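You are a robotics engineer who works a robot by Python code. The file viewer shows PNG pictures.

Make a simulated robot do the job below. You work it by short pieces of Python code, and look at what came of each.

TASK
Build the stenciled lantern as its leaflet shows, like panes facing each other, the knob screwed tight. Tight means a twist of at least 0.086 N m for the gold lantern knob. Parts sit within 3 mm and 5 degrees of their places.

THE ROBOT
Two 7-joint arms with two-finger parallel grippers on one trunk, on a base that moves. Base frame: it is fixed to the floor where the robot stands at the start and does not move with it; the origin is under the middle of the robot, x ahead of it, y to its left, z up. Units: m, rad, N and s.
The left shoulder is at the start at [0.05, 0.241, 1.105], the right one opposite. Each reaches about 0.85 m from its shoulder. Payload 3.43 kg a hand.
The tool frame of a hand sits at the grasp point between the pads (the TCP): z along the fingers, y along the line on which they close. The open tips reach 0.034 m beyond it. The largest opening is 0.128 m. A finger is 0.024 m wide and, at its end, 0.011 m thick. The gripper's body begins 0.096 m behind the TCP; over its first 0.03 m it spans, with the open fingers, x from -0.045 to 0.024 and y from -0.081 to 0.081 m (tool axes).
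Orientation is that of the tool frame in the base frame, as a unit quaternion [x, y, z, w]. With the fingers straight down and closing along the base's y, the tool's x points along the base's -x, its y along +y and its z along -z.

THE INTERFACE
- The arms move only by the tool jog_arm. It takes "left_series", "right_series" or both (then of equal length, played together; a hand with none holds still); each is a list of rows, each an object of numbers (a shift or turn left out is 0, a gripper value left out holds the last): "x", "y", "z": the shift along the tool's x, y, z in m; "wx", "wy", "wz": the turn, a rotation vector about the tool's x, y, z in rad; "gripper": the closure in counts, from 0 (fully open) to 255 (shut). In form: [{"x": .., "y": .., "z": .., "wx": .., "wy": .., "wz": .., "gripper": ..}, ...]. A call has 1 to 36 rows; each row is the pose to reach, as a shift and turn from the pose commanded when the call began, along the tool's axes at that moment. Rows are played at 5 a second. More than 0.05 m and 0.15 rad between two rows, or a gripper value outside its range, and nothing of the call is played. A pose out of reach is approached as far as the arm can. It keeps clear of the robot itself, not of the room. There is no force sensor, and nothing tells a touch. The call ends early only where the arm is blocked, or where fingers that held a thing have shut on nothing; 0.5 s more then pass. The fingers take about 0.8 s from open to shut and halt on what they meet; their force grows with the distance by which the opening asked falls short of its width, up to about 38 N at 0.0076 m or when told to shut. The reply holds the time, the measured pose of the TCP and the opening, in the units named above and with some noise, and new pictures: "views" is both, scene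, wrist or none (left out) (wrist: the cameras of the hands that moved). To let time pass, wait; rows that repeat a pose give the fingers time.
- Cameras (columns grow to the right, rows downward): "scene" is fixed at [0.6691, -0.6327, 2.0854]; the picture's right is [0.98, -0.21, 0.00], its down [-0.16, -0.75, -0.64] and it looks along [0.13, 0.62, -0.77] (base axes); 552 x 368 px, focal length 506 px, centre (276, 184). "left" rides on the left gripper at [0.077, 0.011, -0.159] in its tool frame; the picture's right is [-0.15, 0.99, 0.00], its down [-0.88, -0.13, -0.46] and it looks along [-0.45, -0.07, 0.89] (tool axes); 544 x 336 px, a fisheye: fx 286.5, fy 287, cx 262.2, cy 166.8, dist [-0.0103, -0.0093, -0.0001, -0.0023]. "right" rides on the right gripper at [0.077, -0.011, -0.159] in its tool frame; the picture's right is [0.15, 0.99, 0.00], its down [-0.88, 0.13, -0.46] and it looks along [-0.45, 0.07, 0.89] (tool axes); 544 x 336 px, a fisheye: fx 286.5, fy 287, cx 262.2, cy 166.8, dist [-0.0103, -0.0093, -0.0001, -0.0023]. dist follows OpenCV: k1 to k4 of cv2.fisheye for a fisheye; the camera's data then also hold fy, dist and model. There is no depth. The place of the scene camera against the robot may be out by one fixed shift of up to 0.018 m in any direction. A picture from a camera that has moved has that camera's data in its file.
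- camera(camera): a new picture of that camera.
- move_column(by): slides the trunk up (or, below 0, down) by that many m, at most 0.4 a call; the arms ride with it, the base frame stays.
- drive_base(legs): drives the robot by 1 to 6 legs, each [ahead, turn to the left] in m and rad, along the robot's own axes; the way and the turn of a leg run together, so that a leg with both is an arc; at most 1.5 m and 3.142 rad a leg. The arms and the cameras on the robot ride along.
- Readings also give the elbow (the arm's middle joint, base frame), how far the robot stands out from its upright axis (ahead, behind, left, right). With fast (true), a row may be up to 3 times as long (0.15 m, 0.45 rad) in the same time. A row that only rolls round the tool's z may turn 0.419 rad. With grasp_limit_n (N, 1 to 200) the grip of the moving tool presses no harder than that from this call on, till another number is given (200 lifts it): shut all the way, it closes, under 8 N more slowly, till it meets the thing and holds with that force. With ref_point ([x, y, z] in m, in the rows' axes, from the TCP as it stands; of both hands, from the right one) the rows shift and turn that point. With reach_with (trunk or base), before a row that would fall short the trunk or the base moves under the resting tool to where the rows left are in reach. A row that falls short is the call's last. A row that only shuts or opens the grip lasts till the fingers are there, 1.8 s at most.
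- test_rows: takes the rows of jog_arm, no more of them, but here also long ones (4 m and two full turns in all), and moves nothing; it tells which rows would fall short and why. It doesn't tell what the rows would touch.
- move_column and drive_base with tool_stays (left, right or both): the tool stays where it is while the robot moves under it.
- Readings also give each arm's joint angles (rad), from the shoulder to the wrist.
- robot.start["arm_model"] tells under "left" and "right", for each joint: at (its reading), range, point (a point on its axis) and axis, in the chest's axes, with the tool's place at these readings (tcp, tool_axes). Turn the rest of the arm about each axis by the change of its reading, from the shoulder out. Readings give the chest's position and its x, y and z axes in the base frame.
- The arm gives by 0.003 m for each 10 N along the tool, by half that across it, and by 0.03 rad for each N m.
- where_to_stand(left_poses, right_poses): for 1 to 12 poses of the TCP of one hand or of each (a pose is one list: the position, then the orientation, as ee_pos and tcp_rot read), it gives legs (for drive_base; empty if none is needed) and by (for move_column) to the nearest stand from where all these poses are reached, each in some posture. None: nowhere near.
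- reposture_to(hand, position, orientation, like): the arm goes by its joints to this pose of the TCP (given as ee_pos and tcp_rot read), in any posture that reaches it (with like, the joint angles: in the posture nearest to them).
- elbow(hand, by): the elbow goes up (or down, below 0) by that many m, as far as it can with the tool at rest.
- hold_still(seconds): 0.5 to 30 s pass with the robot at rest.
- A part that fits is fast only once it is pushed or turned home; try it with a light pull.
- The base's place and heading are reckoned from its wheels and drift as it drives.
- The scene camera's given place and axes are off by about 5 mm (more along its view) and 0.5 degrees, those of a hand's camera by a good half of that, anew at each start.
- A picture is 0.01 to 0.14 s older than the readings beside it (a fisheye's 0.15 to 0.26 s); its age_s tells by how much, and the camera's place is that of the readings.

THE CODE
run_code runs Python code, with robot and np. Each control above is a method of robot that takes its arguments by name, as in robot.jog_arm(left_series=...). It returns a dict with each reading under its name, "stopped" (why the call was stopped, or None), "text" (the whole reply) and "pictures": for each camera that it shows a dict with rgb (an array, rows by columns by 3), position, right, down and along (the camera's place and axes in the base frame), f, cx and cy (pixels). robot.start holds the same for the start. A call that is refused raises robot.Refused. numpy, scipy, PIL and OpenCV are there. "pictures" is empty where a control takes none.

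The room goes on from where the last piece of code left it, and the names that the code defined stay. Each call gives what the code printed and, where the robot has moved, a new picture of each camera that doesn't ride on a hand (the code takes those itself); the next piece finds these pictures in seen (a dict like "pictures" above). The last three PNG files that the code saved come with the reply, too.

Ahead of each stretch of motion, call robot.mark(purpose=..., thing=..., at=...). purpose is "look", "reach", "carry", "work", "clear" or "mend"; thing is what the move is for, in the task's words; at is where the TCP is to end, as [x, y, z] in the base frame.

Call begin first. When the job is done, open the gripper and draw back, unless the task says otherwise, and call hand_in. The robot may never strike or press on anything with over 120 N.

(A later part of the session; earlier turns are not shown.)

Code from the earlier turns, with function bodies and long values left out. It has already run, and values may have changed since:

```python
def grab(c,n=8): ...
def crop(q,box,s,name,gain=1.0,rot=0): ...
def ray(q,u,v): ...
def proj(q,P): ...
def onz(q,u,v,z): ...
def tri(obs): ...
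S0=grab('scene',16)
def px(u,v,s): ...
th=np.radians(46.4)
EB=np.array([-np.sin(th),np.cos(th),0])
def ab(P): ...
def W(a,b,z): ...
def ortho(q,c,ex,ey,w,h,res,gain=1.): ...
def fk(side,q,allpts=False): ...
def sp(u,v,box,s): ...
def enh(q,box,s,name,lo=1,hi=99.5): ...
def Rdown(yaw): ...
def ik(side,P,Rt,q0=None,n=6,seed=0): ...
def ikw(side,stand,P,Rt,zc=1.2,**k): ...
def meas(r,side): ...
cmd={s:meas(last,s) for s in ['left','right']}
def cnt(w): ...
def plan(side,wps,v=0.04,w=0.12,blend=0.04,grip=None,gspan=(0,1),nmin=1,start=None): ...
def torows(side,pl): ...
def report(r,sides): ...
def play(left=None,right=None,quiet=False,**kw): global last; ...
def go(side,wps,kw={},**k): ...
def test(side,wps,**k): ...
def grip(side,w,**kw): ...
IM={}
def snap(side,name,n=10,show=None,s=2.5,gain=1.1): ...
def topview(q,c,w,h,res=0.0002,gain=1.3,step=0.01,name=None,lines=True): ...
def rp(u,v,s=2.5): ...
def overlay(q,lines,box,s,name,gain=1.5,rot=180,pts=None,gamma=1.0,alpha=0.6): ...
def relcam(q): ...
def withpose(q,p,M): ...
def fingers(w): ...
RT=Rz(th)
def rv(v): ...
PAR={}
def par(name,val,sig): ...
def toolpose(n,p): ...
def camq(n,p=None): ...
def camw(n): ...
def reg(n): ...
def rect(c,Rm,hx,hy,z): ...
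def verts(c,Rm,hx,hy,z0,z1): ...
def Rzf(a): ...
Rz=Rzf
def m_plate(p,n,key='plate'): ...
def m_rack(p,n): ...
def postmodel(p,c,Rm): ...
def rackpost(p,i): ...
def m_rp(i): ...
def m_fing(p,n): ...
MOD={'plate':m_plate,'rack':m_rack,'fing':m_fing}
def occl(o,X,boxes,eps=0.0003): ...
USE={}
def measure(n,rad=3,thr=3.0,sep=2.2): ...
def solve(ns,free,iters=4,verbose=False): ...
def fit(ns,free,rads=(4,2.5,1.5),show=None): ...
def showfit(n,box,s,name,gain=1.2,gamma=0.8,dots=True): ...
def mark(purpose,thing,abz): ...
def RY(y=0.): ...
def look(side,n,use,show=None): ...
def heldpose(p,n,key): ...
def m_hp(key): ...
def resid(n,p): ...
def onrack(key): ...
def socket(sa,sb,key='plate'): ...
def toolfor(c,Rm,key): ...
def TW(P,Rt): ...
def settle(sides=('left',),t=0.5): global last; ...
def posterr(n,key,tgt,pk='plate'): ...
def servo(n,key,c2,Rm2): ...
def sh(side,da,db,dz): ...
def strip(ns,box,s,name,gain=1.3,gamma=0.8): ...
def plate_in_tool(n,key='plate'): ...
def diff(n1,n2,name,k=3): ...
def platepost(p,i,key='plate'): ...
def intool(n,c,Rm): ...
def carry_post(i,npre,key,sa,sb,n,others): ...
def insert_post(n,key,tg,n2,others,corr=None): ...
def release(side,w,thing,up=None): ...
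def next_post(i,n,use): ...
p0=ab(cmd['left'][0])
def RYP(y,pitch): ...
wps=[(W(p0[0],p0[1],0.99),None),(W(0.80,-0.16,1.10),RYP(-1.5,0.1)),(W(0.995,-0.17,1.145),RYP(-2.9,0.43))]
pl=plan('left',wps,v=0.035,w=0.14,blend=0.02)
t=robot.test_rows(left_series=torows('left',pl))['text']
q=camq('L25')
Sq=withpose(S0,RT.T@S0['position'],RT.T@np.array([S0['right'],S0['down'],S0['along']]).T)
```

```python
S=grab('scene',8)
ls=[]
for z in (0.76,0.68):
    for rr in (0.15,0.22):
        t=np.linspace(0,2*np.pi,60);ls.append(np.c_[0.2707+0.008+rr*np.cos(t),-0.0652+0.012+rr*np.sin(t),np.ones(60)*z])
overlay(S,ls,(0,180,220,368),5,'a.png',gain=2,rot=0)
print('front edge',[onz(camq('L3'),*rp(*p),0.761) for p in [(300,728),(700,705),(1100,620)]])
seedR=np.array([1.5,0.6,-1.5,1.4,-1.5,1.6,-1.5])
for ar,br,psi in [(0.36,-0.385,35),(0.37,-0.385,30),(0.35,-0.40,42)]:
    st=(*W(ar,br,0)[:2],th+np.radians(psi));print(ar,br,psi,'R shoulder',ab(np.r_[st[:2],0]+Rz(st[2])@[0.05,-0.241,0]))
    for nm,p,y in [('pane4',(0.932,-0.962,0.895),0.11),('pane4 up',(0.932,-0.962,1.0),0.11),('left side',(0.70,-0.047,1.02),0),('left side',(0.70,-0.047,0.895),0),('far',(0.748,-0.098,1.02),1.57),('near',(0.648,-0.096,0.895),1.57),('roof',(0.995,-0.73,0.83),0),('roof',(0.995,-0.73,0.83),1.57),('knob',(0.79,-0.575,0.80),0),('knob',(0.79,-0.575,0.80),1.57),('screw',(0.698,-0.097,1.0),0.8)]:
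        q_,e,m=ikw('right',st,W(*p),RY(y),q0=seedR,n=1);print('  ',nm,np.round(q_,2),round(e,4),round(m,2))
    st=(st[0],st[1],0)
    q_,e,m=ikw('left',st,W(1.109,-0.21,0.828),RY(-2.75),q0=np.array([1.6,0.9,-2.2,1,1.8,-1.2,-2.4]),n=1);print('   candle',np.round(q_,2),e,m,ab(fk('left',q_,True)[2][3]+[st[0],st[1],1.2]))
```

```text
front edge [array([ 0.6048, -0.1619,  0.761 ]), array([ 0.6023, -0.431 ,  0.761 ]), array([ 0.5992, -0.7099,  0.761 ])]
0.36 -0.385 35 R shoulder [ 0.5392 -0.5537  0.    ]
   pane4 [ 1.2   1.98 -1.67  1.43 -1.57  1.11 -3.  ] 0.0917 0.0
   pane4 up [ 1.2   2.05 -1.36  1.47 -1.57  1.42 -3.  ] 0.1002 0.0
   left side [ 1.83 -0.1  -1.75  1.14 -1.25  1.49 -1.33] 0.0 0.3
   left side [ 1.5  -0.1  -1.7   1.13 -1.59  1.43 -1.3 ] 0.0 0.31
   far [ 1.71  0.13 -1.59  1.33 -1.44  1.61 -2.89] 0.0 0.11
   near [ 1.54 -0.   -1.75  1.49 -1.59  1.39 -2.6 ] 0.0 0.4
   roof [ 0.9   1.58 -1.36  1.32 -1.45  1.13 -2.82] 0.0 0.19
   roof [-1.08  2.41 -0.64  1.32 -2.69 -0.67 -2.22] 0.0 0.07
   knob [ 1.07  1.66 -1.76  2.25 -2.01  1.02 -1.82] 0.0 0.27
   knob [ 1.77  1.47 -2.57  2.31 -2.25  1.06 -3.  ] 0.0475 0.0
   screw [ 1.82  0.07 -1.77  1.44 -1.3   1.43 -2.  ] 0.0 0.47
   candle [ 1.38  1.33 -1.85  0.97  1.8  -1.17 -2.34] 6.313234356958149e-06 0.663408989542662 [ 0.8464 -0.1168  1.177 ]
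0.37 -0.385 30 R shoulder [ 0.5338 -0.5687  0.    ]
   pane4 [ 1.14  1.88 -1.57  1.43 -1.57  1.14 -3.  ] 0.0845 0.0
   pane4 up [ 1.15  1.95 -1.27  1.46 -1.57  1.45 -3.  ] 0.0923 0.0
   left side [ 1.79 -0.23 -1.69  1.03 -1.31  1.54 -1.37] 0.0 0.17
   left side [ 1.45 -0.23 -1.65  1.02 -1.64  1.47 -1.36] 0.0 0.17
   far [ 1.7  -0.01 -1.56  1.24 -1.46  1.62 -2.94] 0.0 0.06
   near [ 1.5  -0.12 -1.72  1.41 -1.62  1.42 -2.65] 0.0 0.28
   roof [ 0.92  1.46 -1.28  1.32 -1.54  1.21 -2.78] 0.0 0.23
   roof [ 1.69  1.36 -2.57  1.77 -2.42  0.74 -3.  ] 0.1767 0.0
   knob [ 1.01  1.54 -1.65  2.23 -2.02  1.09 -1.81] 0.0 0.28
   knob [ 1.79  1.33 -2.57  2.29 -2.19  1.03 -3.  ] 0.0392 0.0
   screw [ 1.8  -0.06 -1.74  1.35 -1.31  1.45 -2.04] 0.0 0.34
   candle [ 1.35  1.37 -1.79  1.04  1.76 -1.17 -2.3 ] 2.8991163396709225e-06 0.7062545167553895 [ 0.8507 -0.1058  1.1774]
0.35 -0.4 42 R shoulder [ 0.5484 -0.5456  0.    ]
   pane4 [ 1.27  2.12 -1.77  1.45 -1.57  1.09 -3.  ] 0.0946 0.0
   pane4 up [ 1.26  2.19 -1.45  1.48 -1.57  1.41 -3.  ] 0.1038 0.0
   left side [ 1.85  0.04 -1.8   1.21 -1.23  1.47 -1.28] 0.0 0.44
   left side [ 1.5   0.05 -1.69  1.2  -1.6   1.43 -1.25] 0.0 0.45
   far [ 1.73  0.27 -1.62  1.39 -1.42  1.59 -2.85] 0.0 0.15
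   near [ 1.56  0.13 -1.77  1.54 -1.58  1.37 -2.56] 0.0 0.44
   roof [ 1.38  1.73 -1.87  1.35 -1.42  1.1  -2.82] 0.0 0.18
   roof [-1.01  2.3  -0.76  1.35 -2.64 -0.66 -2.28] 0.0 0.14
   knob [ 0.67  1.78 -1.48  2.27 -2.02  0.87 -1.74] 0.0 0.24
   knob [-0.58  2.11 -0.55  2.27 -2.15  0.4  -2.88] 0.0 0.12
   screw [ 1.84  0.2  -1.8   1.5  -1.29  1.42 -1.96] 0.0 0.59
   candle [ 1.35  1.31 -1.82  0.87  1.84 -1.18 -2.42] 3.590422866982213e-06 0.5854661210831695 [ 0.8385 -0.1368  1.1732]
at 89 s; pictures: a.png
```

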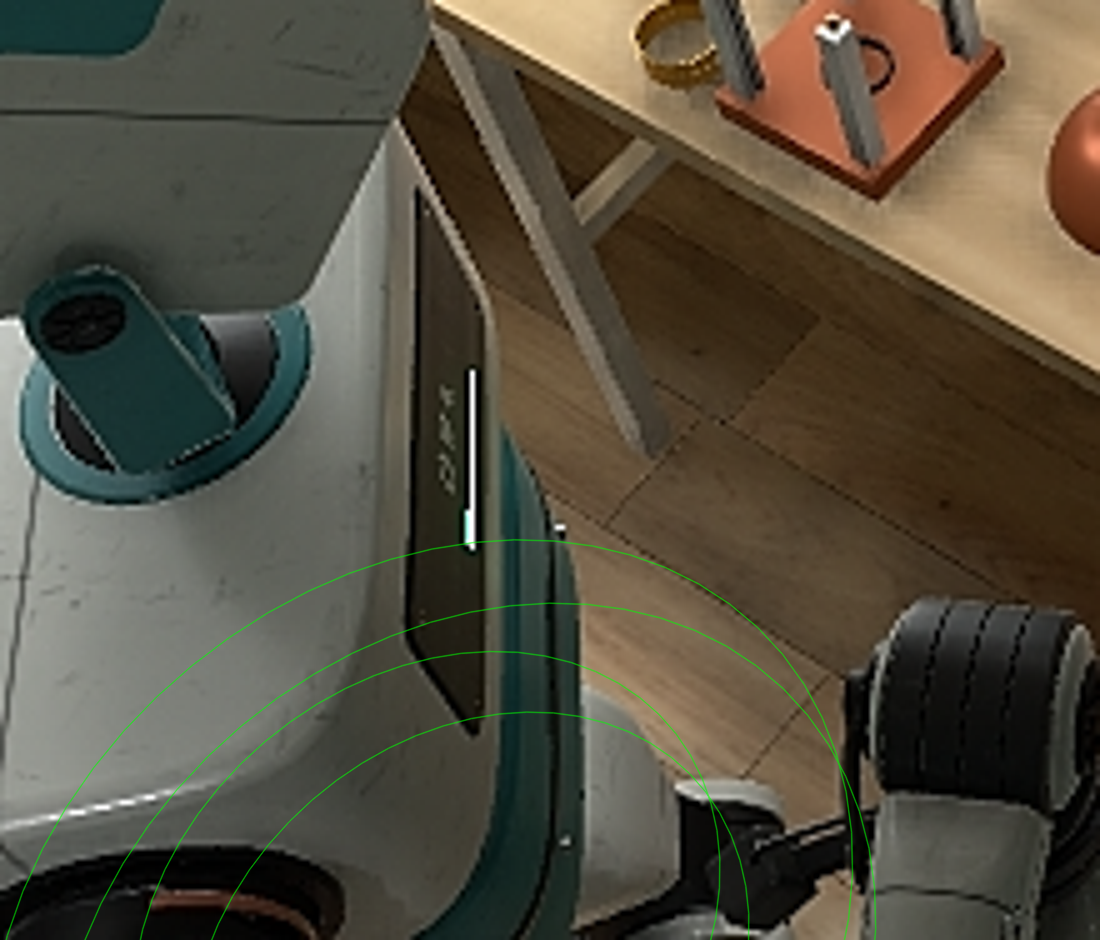

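```python
mark('reach','candle',(1.109,-0.21,0.83))
r=robot.drive_base(legs=[[0.135,0.432],[0.135,-0.432]],tool_stays='left');last=r
print(r['text'])
oldcmd=dict(cmd)
for s_ in ['left','right']: cmd[s_]=meas(r,s_)
report(r,['left','right']);print(ab(np.r_[r['robot x, y, heading'][:2],0]))
par('SC',[0,0,0],np.array([0.02,0.02,0.03]));STAND='SC'
look('left','L26',{});USE.pop('L26');crop(IM['L26'],(0,0,544,336),2.5,'a.png',1.2)
look('right','R3',{},'b.png');USE.pop('R3')
```

```text
t: 97.2
left_ee_pos: [0.8211, 0.6009, 1.144]
left_tcp_rot: [0.847, 0.486, 0.207, -0.059]
left_grip_width: 0.0406
left_joint angles: [2.089, 1.885, -1.377, 1.958, 1.328, -1.963, -2.185]
left_elbow: [0.5223, 0.5355, 1.1629]
right_ee_pos: [0.8831, -0.2254, 1.0996]
right_tcp_rot: [0.008, 1.0, 0.0, -0.001]
right_grip_width: 0.1279
right_joint angles: [1.826, 0.953, -1.372, 2.136, -1.218, 1.827, -1.89]
right_elbow: [0.7719, -0.4887, 1.2508]
trunk travel left (down, up): [-0.371, 0.03]
robot x, y, heading: [0.5345, -0.0074, -0.009]
stands out: [0.394, 0.28, 0.646, 0.545]
chest position: [0.5361, -0.0063, 1.1991]
chest axes: [[1.0, -0.0081, -0.0002], [0.0081, 1.0, 0.0], [0.0002, 0.0, 1.0]]
left t 97.2 stopped None abz [ 1.0014 -0.1802  1.144 ] err mm [0. 0. 0.] rot err mrad [0. 0. 0.] grip 0.0406 
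   q [2.089, 1.885, -1.377, 1.958, 1.328, -1.963, -2.185] elbow [ 0.748  -0.0089  1.1629] chest z 1.1991
right t 97.2 stopped None abz [ 0.4458 -0.795   1.0996] err mm [0. 0. 0.] rot err mrad [0. 0. 0.] grip 0.1279 
   q [1.826, 0.953, -1.372, 2.136, -1.218, 1.827, -1.89] elbow [ 0.1784 -0.896   1.2508] chest z 1.1991
[ 0.3632 -0.3922  0.    ]
at 97 s; pictures: scene, a.png, b.png
```

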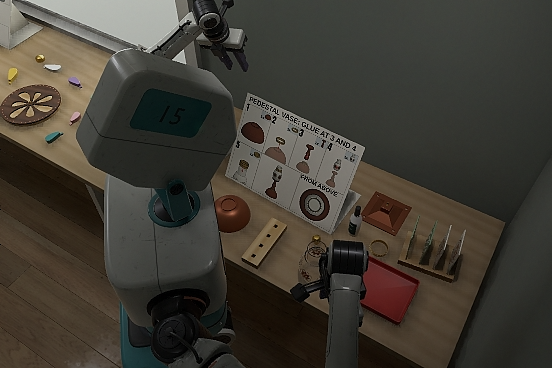

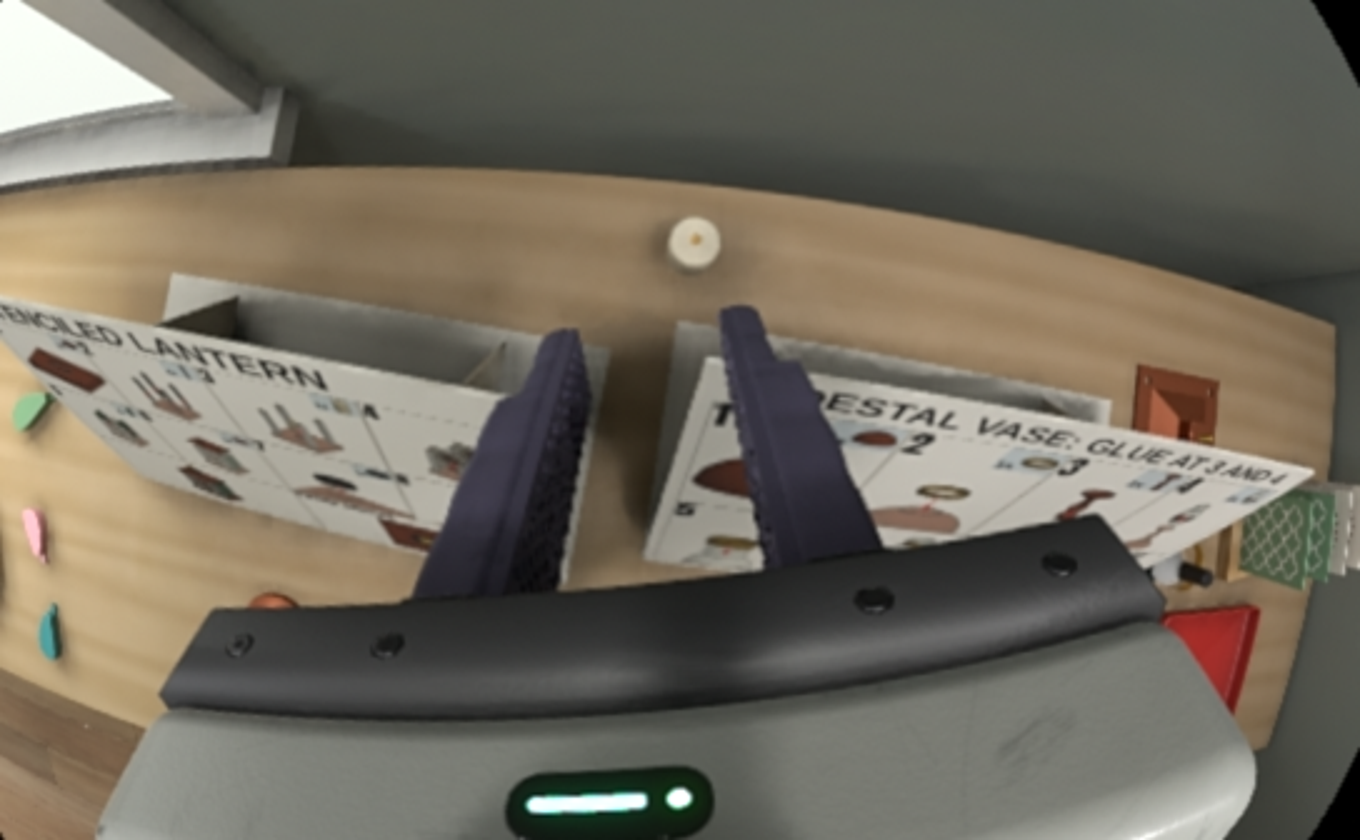

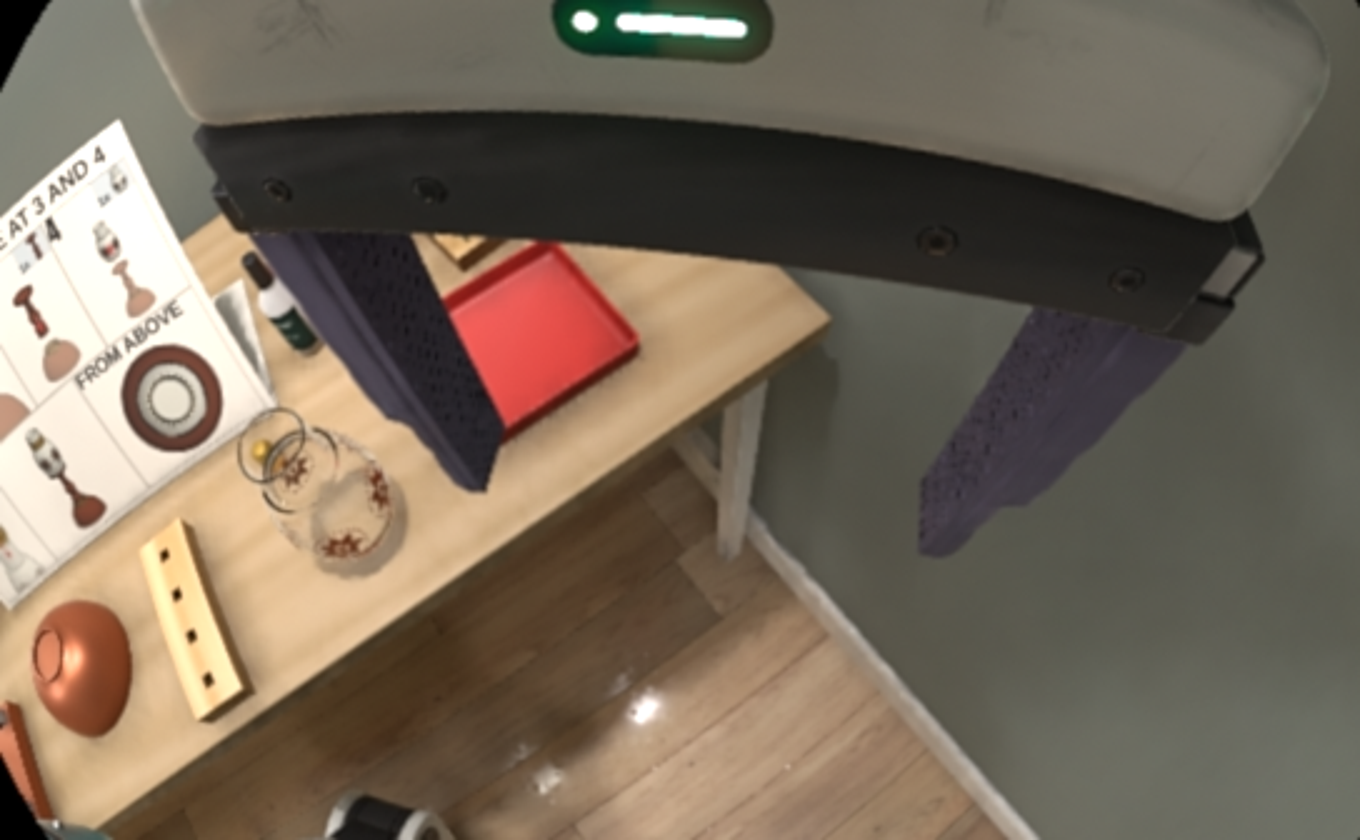

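```python
q=camq('L26');print('candle',onz(q,*px(694,242,2.5),0.815),'leaf2 TL',onz(q,*px(708,357,2.5),1.03))
USE['R3']={'fing':None,'rack':None};fit(['R3'],['SC'],rads=(6,4,2.5,1.5))
wps=[(W(1.108,-0.213,1.12),RY(-2.78)),(W(1.110,-0.213,0.99),None)]
pl=plan('left',wps,v=0.03,blend=0.03,grip=0.07,gspan=(0,0.6))
t=robot.test_rows(left_series=torows('left',pl))['text'];print(t)
if t.startswith('every'):
    play(left=pl,quiet=True);settle()
    look('left','L27',{'fing':None});crop(IM['L27'],(0,0,544,336),2.5,'a.png',1.2)
```

```text
candle [ 1.1141 -0.2129  0.815 ] leaf2 TL [ 1.0205 -0.2058  1.03  ]
SC [-5.61  5.11  4.78] +- [1.38 0.72 3.15]
R3 160 med px 0.09 [-0.   0.  -0.1 -0.3  0.3  0. ]
every row is in reach
left t 100.2 stopped None abz [ 1.1102 -0.2097  0.9898] err mm [ 0.2  3.3 -0.2] rot err mrad [ 1.1 -4.3 -2.1] grip 0.0706 
   q [1.569, 1.461, -1.471, 1.108, 1.525, -1.658, -2.32] elbow [ 0.836  -0.0958  1.1965] chest z 1.1986
at 100 s; pictures: scene, a.png
```

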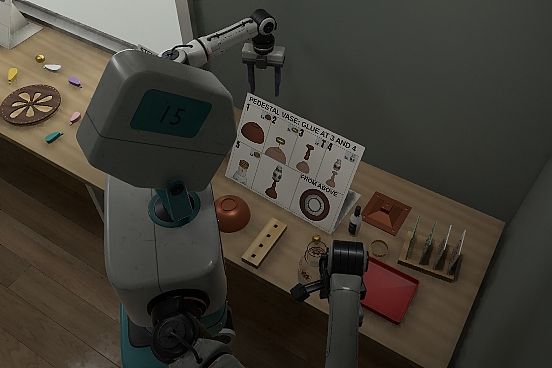

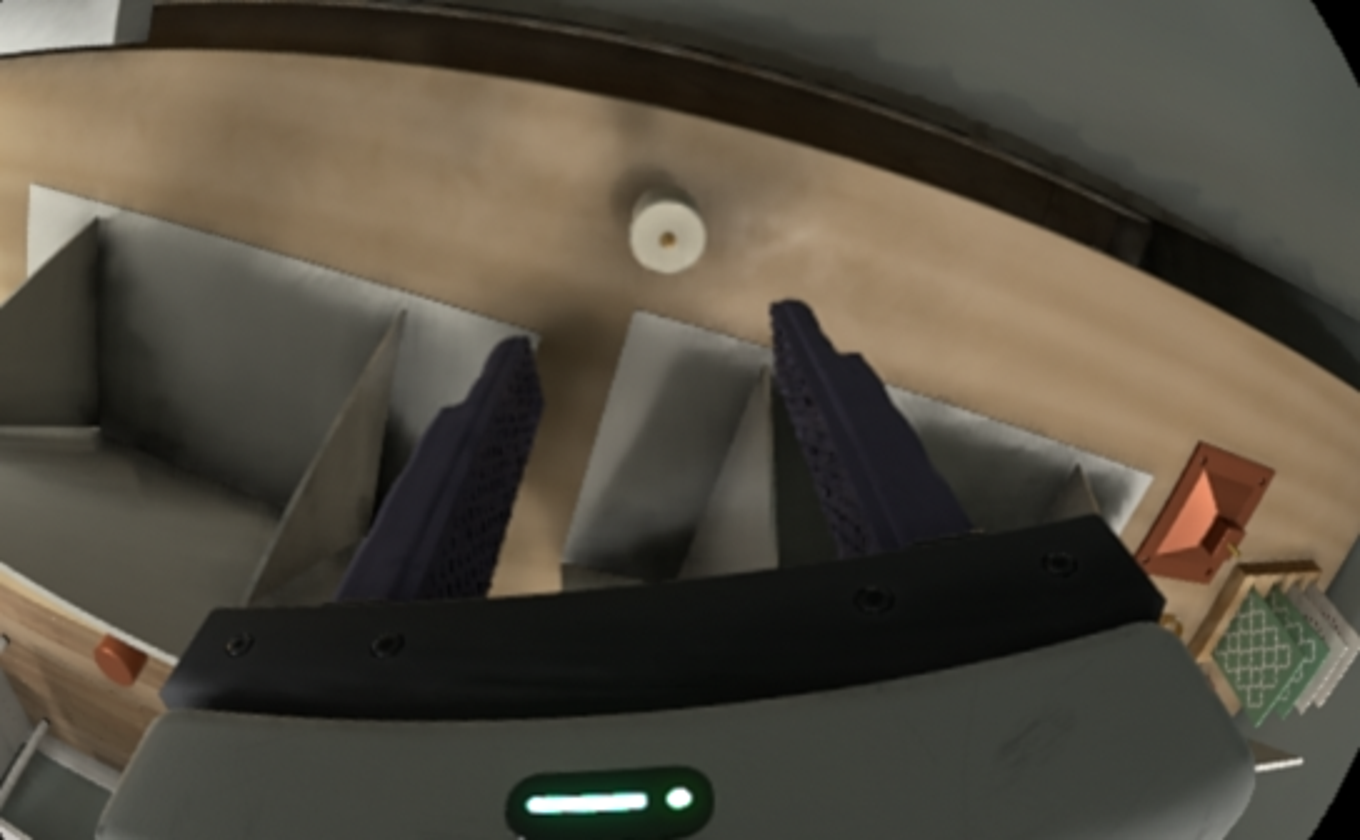

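```python
def circ(c,Rm,r,z,n=12):
    t=np.arange(n)*2*np.pi/n;k=r/np.cos(np.pi/n)**0.85
    V=c+np.c_[k*np.cos(t),k*np.sin(t),np.ones(n)*z]@Rm.T;return np.stack([V,np.roll(V,-1,0)],1)
print(tri([(camq('L26'),*px(694,242,2.5)),(camq('L27'),*px(668,235.5,2.5))]),'flame',tri([(camq('L26'),*px(696,239.5,2.5)),(camq('L27'),*px(668.5,239,2.5))]))
par('candle',[1.11,-0.21,0.81,0.018],np.array([.01,.01,.02,.003]))
MOD['candle']=lambda p,n:(circ(p['candle'][:3],np.eye(3),p['candle'][3],0),[])
USE['L26']={'candle':None};USE['L25']={'candle':None};USE['L27']={'candle':None,'fing':None}
fit(['L25','L26','L27','R3'],['candle','SC'],rads=(5,3,2,1.5))
def tocmd(P,Rt=None,stand=None):
    s=PAR[stand or STAND];c=np.array([0.7,-0.1,0]);P2=Rz(-s[2])@(np.array(P)-c-[s[0],s[1],0])+c
    return RT@P2 if Rt is None else (RT@P2,RT@Rz(-s[2])@Rt)
print('candle in readings',ab(tocmd(PAR['candle'][:3])))
print('leaf2 TL',tri([(camq('R2'),*px(1337,647,2.5)),(camq('L26'),*px(708,357,2.5))]))
print('leaf2 TR',tri([(camq('R3'),*rp(121,119)),(camq('L26'),*px(1313,469,2.5))]))
print('wall foot',onz(camq('L27'),*px(750,65,2.5),0.08),camq('L27')['position'])
showfit('L27',(230,55,310,135),9,'a.png')
def seg_dist(P,A,B): t=np.clip((P-A)@(B-A)/((B-A)@(B-A)),0,1);return np.linalg.norm(A+t*(B-A)-P)
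def leafclear(el,wr):
    tops=[np.array([1.014,-0.203,1.036])+f*np.array([-0.03,-0.42,0]) for f in np.linspace(0,1,43)]+[np.array([0.988,-0.148,1.036])+f*np.array([0.05,0.417,0]) for f in np.linspace(0,1,43)]
    return min(seg_dist(t,el,wr) for t in tops)
for ez in (1.12,1.15,1.18): print(ez,leafclear(np.array([0.84,-0.11,ez]),np.array([1.11,-0.21,1.06])))
```

```text
(array([ 1.1105, -0.2073,  0.808 ]), [0.0009768554034181951, 0.0009768554034181793]) flame (array([ 1.1107, -0.2077,  0.8166]), [0.0006933632770142022, 0.000693363277014222])
candle [1110.61 -210.16  810.3    18.05] +- [0.57 0.59 1.65 0.11]
SC [-4.54  4.37  0.58] +- [0.75 0.6  1.71]
L25 12 med px 0.087 [ 0.1  0.2 -0.   0.4 -0.2  0.2]
L26 12 med px 0.212 [-0.2 -0.4 -0.  -0.8  0.4 -0.3]
L27 112 med px 0.175 [ 0.1  0.2  0.   0.2 -0.   0. ]
R3 160 med px 0.094 [ 0.1  0.2  0.   0.2 -0.2  0.4]
candle in readings [ 1.1151 -0.2148  0.8103]
leaf2 TL (array([ 1.0161, -0.2022,  1.0231]), [0.00029545994979765776, 0.0002954599497975258])
leaf2 TR (array([ 0.9877, -0.6232,  1.0205]), [0.0008295609440726453, 0.0008295609440723839])
wall foot [ 1.2394 -0.3142  0.08  ] [ 1.1843 -0.1895  1.1537]
1.12 0.05011133269770315
1.15 0.057152139355994704
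1.18 0.06362965334810808
at 100 s; pictures: a.png
```

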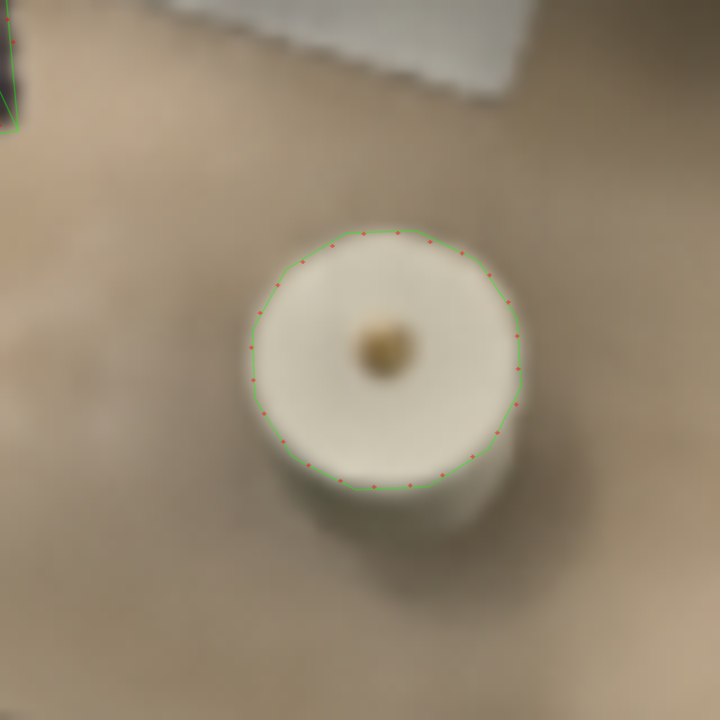

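```python
c=PAR['candle'][:3]
r=go('left',[(tocmd([c[0],c[1],0.865]),None)],v=0.025)
el=ab(r['left_elbow']);cl=leafclear(el-[0,0,0.025],np.array([1.11,-0.21,1.058]))+0.013;print('clearance expected',cl)
if cl>0.06:
    go('left',[(tocmd([c[0],c[1],0.822]),None)],v=0.015,kw=dict(quiet=True));settle()
    look('left','L28',{'fing':None,'candle':None});crop(IM['L28'],(0,0,544,336),2.5,'a.png',1.2)
    fit(['L25','L26','L27','L28','R3'],['candle','SC'],rads=(5,3,2,1.5));intool('L28',PAR['candle'][:3],np.eye(3))
S=grab('scene',8);crop(S,(170,20,330,150),7,'b.png',1.6)
```

```text
left t 102.1 stopped None abz [ 1.1153 -0.213   0.8645] err mm [ 0.2  1.8 -0.5] rot err mrad [ 3.5 -2.8 -2.1] grip 0.0706 
   q [1.375, 1.393, -1.691, 1.021, 1.707, -1.286, -2.354] elbow [ 0.8424 -0.111   1.1797] chest z 1.2001
clearance expected 0.07015843986132635
left t 103.7 stopped None abz [ 1.1142 -0.2135  0.8224] err mm [-0.9  1.2  0.4] rot err mrad [ 1.1 -4.3 -2.1] grip 0.0706 
   q [1.265, 1.344, -1.707, 0.963, 1.768, -1.176, -2.379] elbow [ 0.8472 -0.123   1.171 ] chest z 1.2001
candle [1110.93 -210.61  806.96   17.8 ] +- [0.54 0.6  1.   0.09]
SC [-3.95  4.77  0.74] +- [0.73 0.59 1.68]
L25 12 med px 0.245 [-0.1  0.1 -0.1  0.2  0.2  0. ]
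L26 12 med px 0.377 [-0.3 -0.5 -0.  -1.1  0.7 -0.4]
L27 112 med px 0.185 [ 0.2 -0.2 -0.2 -0.2 -0.2  0. ]
L28 141 med px 0.182 [ 0.2  0.6  0.3 -0.   0.1  0. ]
R3 160 med px 0.092 [-0.1  0.1 -0.1 -0.2  0.2  0.6]
bottom in tool [-0.81  2.65 15.78] rot [    5.6    -0.4 -2781.3]
at 104 s; pictures: scene, a.png, b.png
```

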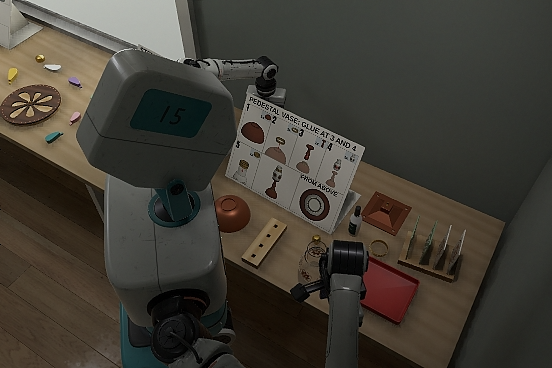

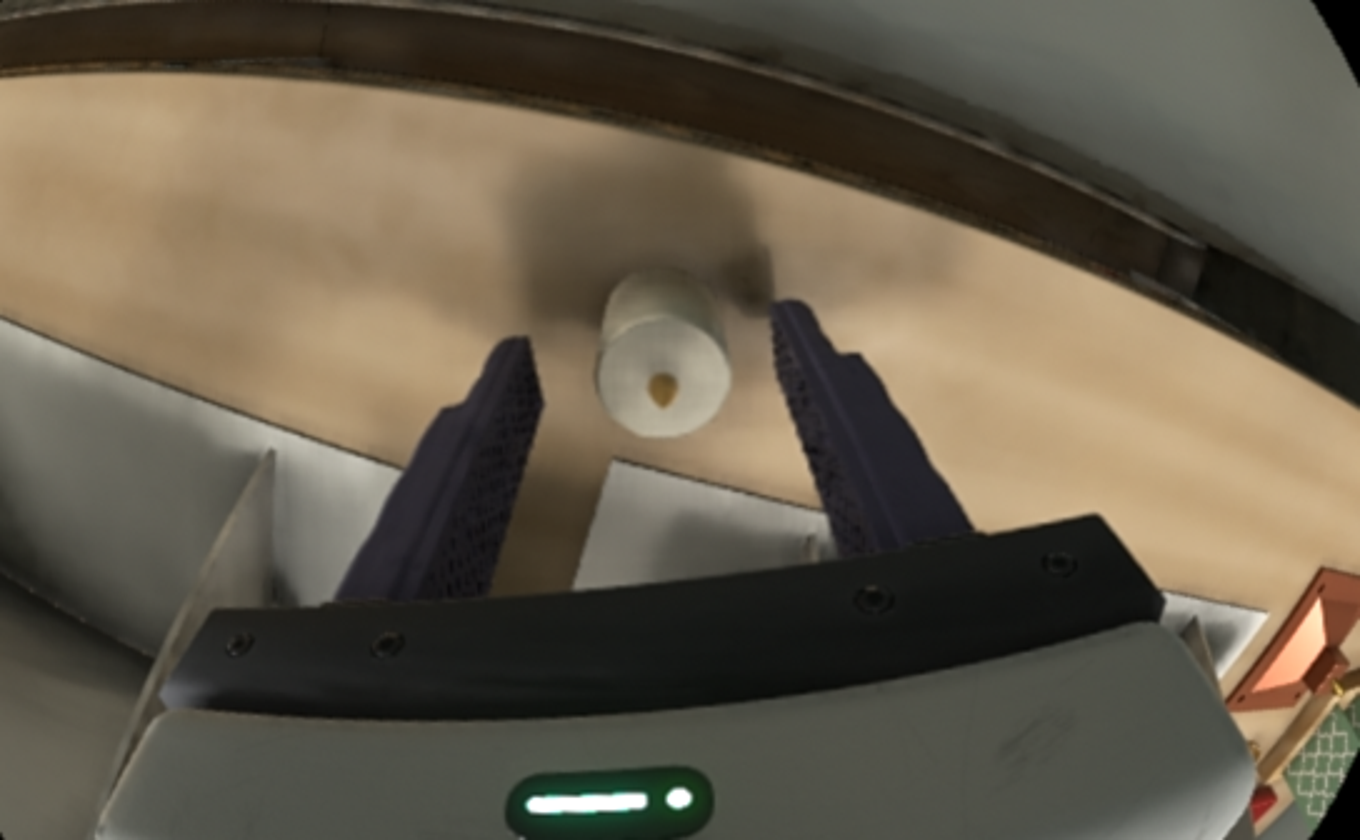

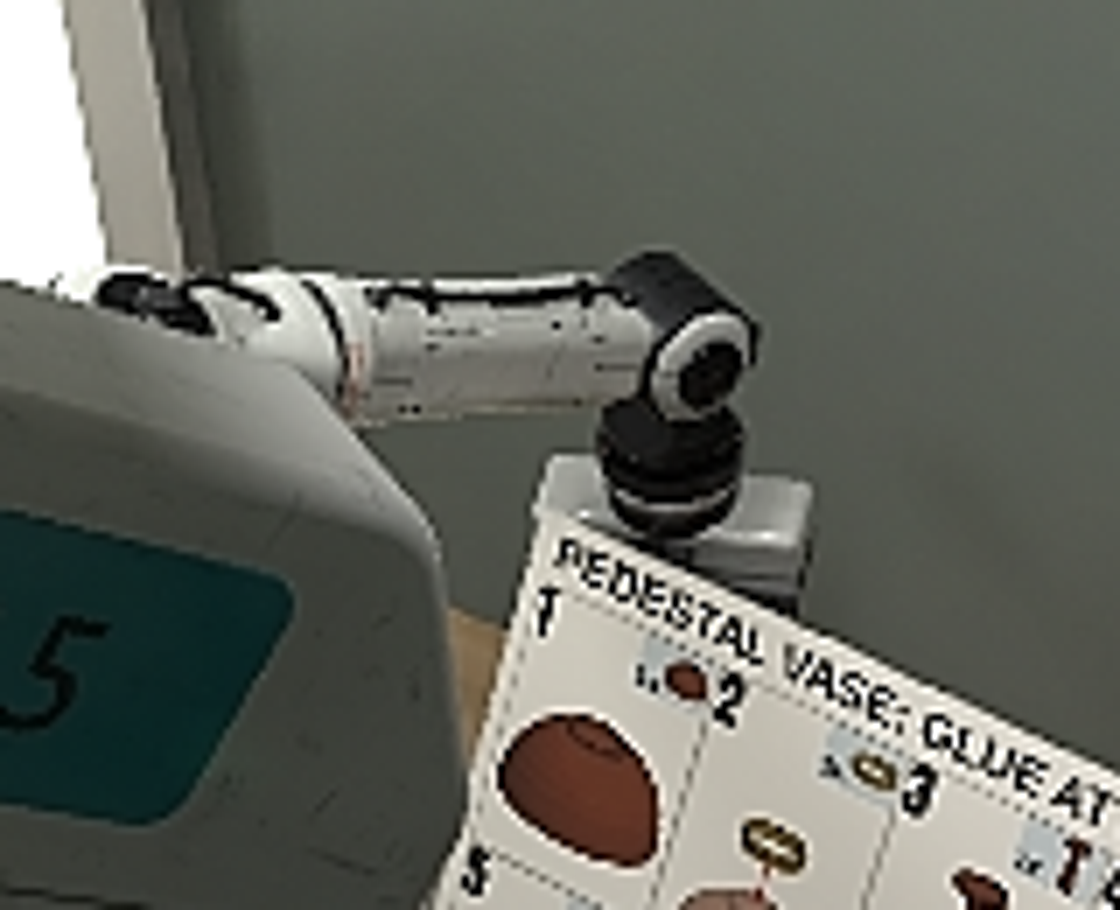

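```python
def shT(side,x,y,z,g=None): return (cmd[side][0]+cmd[side][1]@np.array([x,y,z])*1e-3,cmd[side][1],g)
play(left=[shT('left',-0.7,2.4,3,cnt(0.055))],quiet=True,grasp_limit_n=20)
grip('left',0)
look('left','L29',{'fing':[],'candle':None});USE.pop('L29')
if last['left_grip_width']>0.03:
    p0=ab(cmd['left'][0])
    mark('carry','candle',(0.70,-0.10,0.842))
    wps=[(W(p0[0],p0[1],1.135),None),(W(0.92,-0.12,1.135),None),(W(0.77,-0.05,1.07),RY(-2.6))]
    pl=plan('left',wps,v=0.03,blend=0.03)
    t=robot.test_rows(left_series=torows('left',pl))['text'];print(t)
    if t.startswith('every'):
        play(left=pl)
        look('left','L30',{'fing':[],'plate':None,'pp0':None,'pp1':None,'pp2':None,'pp3':None});crop(IM['L30'],(0,0,544,336),2.5,'a.png',1.2)
```

```text
left t 105.9 stopped None abz [ 1.1151 -0.2156  0.8191] err mm [-0.2  1.7  0.1] rot err mrad [ 3.5 -2.8 -2.1] grip 0.0369 
   q [1.258, 1.333, -1.707, 0.955, 1.772, -1.171, -2.377] elbow [ 0.8494 -0.1247  1.1665] chest z 1.2001
left hand would fall short: row 14, 15, 16, 17, 18, 19, 20, 21, 22, 23, 24, 25 (row 14: joint 1, 3, 6 at its end (1 is at the shoulder); short by 0.025 m and 0.0 rad; another posture of the arm reaches the last pose; with reach_with the robot looks for a place from which the rows are in reach)
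at 106 s; pictures: scene
```

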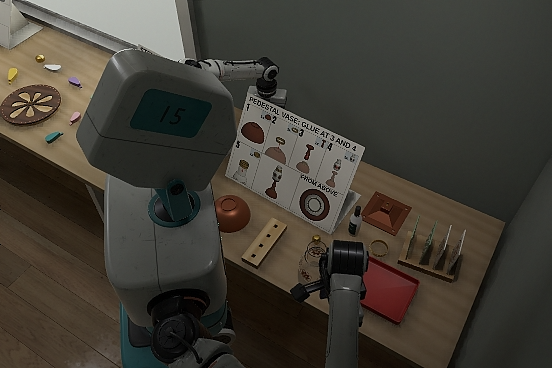

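```python
for wps in [[(W(p0[0],p0[1],1.11),None),(W(0.93,-0.15,1.11),None),(W(0.80,-0.08,1.03),RY(-2.6))],
            [(W(p0[0],p0[1],1.11),None),(W(0.93,-0.15,1.11),None)],
            [(W(p0[0],p0[1],1.11),None)],
            [(W(p0[0],p0[1],1.0),None),(W(1.09,-0.19,1.11),RYP(-2.7,-0.05)),(W(0.93,-0.16,1.11),RYP(-2.6,-0.2)),(W(0.80,-0.08,1.02),RY(-2.5))]]:
    test('left',wps,v=0.03,blend=0.03)
stC=tuple(last['robot x, y, heading'])
q_=np.array(last['left_joint angles'])
for p in [(1.115,-0.215,0.95),(1.115,-0.215,1.11),(1.03,-0.18,1.11),(0.93,-0.15,1.11),(0.8,-0.08,1.03)]:
    q_,e,m=ikw('left',stC,W(*p),RY(-2.78),q0=q_,n=1);print(p,np.round(q_,2),e,m,ab(fk('left',q_,True)[2][3]+[stC[0],stC[1],1.2]))
```

```text
left hand would fall short: row 13, 14, 15, 16, 17, 18, 19, 20, 21, 22, 23 (row 13: joint 1, 6 at its end (1 is at the shoulder); short by 0.019 m and 0.0 rad; another posture of the arm reaches the last pose; with reach_with the robot looks for a place from which the rows are in reach)
left hand would fall short: row 13, 14, 15, 16, 17, 18 (row 13: joint 6 at its end (1 is at the shoulder); short by 0.006 m and 0.0 rad; another posture of the arm reaches the last pose; with reach_with the robot looks for a place from which the rows are in reach)
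every row is in reach
left hand would fall short: row 13, 14, 15, 16, 17, 18, 19, 20, 21, 22, 23 (row 13: joint 3, 6 at its end (1 is at the shoulder); short by 0.031 m and 0.035 rad; another posture of the arm reaches the last pose; with reach_with the robot looks for a place from which the rows are in reach)
(1.115, -0.215, 0.95) [ 1.41  1.44 -1.43  1.08  1.56 -1.55 -2.32] 7.723770518560292e-07 0.4598210186102967 [ 0.8346 -0.0957  1.1933]
(1.115, -0.215, 1.11) [ 2.36  1.3  -2.14  0.93  1.61 -1.85 -2.38] 8.684949800701739e-06 0.16127121282112067 [ 0.8391 -0.1163  1.2638]
(1.03, -0.18, 1.11) [ 2.97  1.52 -2.55  1.3   1.51 -2.01 -2.23] 0.028085346688190214 1.0444978215673473e-12 [ 0.8106 -0.0642  1.2236]
(0.93, -0.15, 1.11) [ 2.92  1.53 -2.57  1.43  1.58 -2.01 -2.09] 0.12553730281699707 4.440892098500626e-16 [ 0.8111 -0.0642  1.2184]
(0.8, -0.08, 1.03) [ 1.65  2.57 -1.33  2.25  1.7  -1.84 -2.27] 4.800409437225075e-05 8.881784197001252e-16 [0.5348 0.0458 1.1843]
at 106 s; pictures: scene
```

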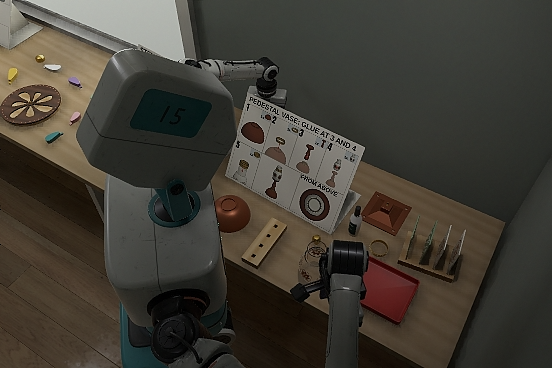

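```python
opts=[[(W(p0[0],p0[1],1.0),None),(W(1.115,-0.20,1.12),RYP(-2.75,0.15)),(W(0.96,-0.14,1.12),RYP(-2.7,0.35)),(W(0.84,-0.08,1.02),RYP(-2.6,0.2))],
      [(W(p0[0],p0[1],1.0),None),(W(1.115,-0.20,1.115),RYP(-2.75,0.15)),(W(0.96,-0.10,1.115),RYP(-2.7,0.35)),(W(0.80,-0.04,1.01),RYP(-2.6,0.1))]]
for wps in opts: test('left',wps,v=0.03,blend=0.03)
q_=np.array(last['left_joint angles'])
for P,Rt,_ in plan('left',opts[0],v=0.03,blend=0.03)[6:]:
    q_,e,m=ikw('left',stC,P,Rt,q0=q_,n=1);print(ab(P),ab(P+Rt[:,2]*0.06)[2].round(3),np.round(q_,2),round(e,4),round(m,2),ab(fk('left',q_,True)[2][3]+[stC[0],stC[1],1.2]))
for h in np.linspace(0,1.46,7):
    st=(stC[0],stC[1],h);q_,e,m=ikw('left',st,P,Rt,q0=q_,n=1);print(round(h,2),np.round(q_,2),round(e,4),round(m,2),ab(Rz(h)@fk('left',q_,True)[2][3]+[stC[0],stC[1],1.2]))
```

```text
every row is in reach
left hand would fall short: row 23, 24 (row 23: joint 2, 6 at its end (1 is at the shoulder); short by 0.022 m and 0.017 rad; another posture of the arm reaches the last pose; with reach_with the robot looks for a place from which the rows are in reach)
[ 1.1153 -0.2157  1.0067] 0.947 [ 1.79  1.43 -1.69  1.08  1.54 -1.67 -2.32] 0.0 0.34 [ 0.8346 -0.0961  1.2114]
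[ 1.1152 -0.2122  1.0354] 0.975 [ 2.01  1.45 -1.83  1.12  1.52 -1.71 -2.3 ] 0.0 0.3 [ 0.8303 -0.0901  1.2192]
[ 1.1151 -0.2081  1.064 ] 1.004 [ 2.18  1.46 -1.93  1.14  1.49 -1.75 -2.29] 0.0 0.25 [ 0.8269 -0.0859  1.2252]
[ 1.115  -0.2039  1.0925] 1.033 [ 2.3   1.46 -1.96  1.15  1.45 -1.8  -2.28] 0.0 0.21 [ 0.825  -0.0839  1.2299]
[ 1.1074 -0.1981  1.1132] 1.054 [ 2.35  1.49 -1.93  1.22  1.4  -1.86 -2.26] 0.0 0.15 [ 0.8198 -0.0762  1.2261]
[ 1.0869 -0.1891  1.12  ] 1.061 [ 0.8   1.6  -0.31  1.36  1.38 -1.89 -2.21] 0.0 0.12 [ 0.805  -0.0568  1.2151]
[ 1.06   -0.1787  1.12  ] 1.061 [ 0.67  1.93 -0.52  1.53  1.73 -1.57 -2.14] 0.0 0.43 [ 0.7517 -0.0247  1.2893]
[ 1.033  -0.1683  1.12  ] 1.062 [ 0.83  2.04 -0.69  1.68  1.76 -1.51 -2.1 ] 0.0 0.5 [ 0.719  -0.0066  1.2984]
[ 1.0061 -0.1578  1.12  ] 1.063 [ 1.07  2.08 -0.84  1.82  1.7  -1.55 -2.06] 0.0 0.46 [0.6943 0.0126 1.2784]
[ 0.9793 -0.1474  1.1196] 1.063 [ 1.28  2.14 -0.96  1.94  1.65 -1.6  -2.03] 0.0 0.41 [0.6701 0.0277 1.2544]
[ 0.9548 -0.137   1.1127] 1.056 [ 1.43  2.2  -1.04  2.04  1.62 -1.63 -2.02] 0.0 0.36 [0.6466 0.0376 1.2344]
[ 0.9333 -0.1266  1.0977] 1.041 [ 1.51  2.26 -1.12  2.09  1.61 -1.65 -2.02] 0.0 0.3 [0.6278 0.0429 1.2201]
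[ 0.9125 -0.1163  1.0804] 1.023 [ 1.57  2.33 -1.18  2.15  1.61 -1.66 -2.03] 0.0 0.24 [0.6066 0.0465 1.2086]
[ 0.8918 -0.1059  1.0632] 1.005 [ 1.62  2.4  -1.25  2.19  1.6  -1.67 -2.04] 0.0 0.17 [0.5851 0.0482 1.1958]
[ 0.8711 -0.0955  1.0459] 0.988 [ 1.7   2.47 -1.31  2.23  1.57 -1.7  -2.06] 0.0 0.1 [0.5654 0.0475 1.1755]
[ 0.8504 -0.0852  1.0286] 0.97 [ 1.77  2.54 -1.37  2.27  1.54 -1.74 -2.1 ] 0.0 0.02 [0.5452 0.044  1.1548]
[ 0.84 -0.08  1.02] 0.961 [ 1.9   2.57 -1.4   2.28  1.48 -1.83 -2.12] 0.0001 0.0 [0.543  0.0375 1.1236]
0.0 [ 1.79  2.57 -1.39  2.28  1.52 -1.74 -2.11] 0.0 0.0 [0.5384 0.0423 1.1485]
0.24 [ 1.47  2.15 -1.32  2.26  1.59 -1.51 -1.91] 0.0 0.25 [0.5499 0.094  1.2204]
0.49 [ 1.41  1.68 -1.23  2.15  1.54 -1.56 -1.81] 0.0 0.36 [0.5719 0.1193 1.2091]
0.73 [ 1.77  1.24 -1.64  1.96  1.54 -1.52 -1.8 ] 0.0 0.49 [0.5713 0.121  1.2227]
0.97 [ 1.87  0.82 -1.82  1.72  1.64 -1.37 -1.88] 0.0 0.64 [0.5524 0.0999 1.2625]
1.22 [ 1.76  0.44 -1.7   1.43  1.64 -1.38 -2.02] 0.0 0.62 [0.53   0.0655 1.2533]
1.46 [ 1.73  0.04 -1.67  1.06  1.69 -1.38 -2.23] 0.0 0.44 [0.506  0.0093 1.2485]
at 106 s; pictures: scene
```

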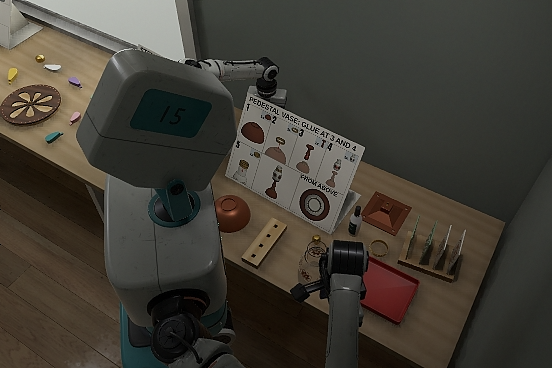

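```python
wps=opts[0][:3]+[(W(0.853,-0.087,1.032),RYP(-2.6,0.22))]
pl=plan('left',wps,v=0.03,blend=0.03)
t=robot.test_rows(left_series=torows('left',pl))['text'];print(t)
if t.startswith('every'):
    r=play(left=pl)
    look('left','L30',{});USE.pop('L30');crop(IM['L30'],(0,0,544,336),2,'c.png',1.2)
    if not r['stopped'] and r['left_grip_width']>0.03:
        r=robot.drive_base(legs=[[0.0,1.465]],tool_stays='left');last=r;print(r['text'])
        for s_ in ['left','right']: cmd[s_]=meas(r,s_)
        report(r,['left','right']);print(ab(np.r_[r['robot x, y, heading'][:2],0]))
        par('SB',PAR['SC'].copy(),np.array([0.02,0.02,0.05]));STAND='SB'
        look('left','L31',{});USE.pop('L31');crop(IM['L31'],(0,0,544,336),2.5,'a.png',1.2)
        look('right','R4',{},'b.png');USE.pop('R4')
```

```text
every row is in reach
left t 110.8 stopped None abz [ 0.854 -0.086  1.032] err mm [1. 1. 0.] rot err mrad [ 1.6 -4.8  4.2] grip 0.0369 
   q [1.686, 2.552, -1.337, 2.269, 1.574, -1.669, -2.079] elbow [0.5417 0.0448 1.1736] chest z 1.1974
t: 123.2
left_ee_pos: [0.6125, 0.5649, 1.0324]
left_tcp_rot: [0.753, 0.648, 0.107, -0.018]
left_grip_width: 0.0369
left_joint angles: [1.614, 0.002, -1.421, 1.014, 1.45, -1.518, -2.236]
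left_elbow: [0.3293, 0.3632, 1.2209]
right_ee_pos: [0.7662, 0.3314, 1.1003]
right_tcp_rot: [-0.689, 0.725, -0.001, 0.0]
right_grip_width: 0.1279
right_joint angles: [1.815, 0.949, -1.368, 2.14, -1.225, 1.827, -1.885]
right_elbow: [1.0275, 0.2142, 1.2528]
trunk travel left (down, up): [-0.373, 0.028]
robot x, y, heading: [0.5374, -0.0061, 1.527]
stands out: [0.642, 0.28, 0.292, 0.545]
chest position: [0.5354, -0.0069, 1.2019]
chest axes: [[0.0448, 0.999, 0.0001], [-0.999, 0.0448, 0.0001], [0.0001, -0.0001, 1.0]]
left t 123.2 stopped None abz [ 0.8315 -0.054   1.0324] err mm [0. 0. 0.] rot err mrad [0. 0. 0.] grip 0.0369 
   q [1.614, 0.002, -1.421, 1.014, 1.45, -1.518, -2.236] elbow [0.4901 0.012  1.2209] chest z 1.2019
right t 123.2 stopped None abz [ 0.7684 -0.3263  1.1003] err mm [0. 0. 0.] rot err mrad [0. 0. 0.] grip 0.1279 
   q [1.815, 0.949, -1.368, 2.14, -1.225, 1.827, -1.885] elbow [ 0.8637 -0.5964  1.2528] chest z 1.2019
[ 0.3662 -0.3934  0.    ]
at 123 s; pictures: scene, c.png, a.png, b.png
```

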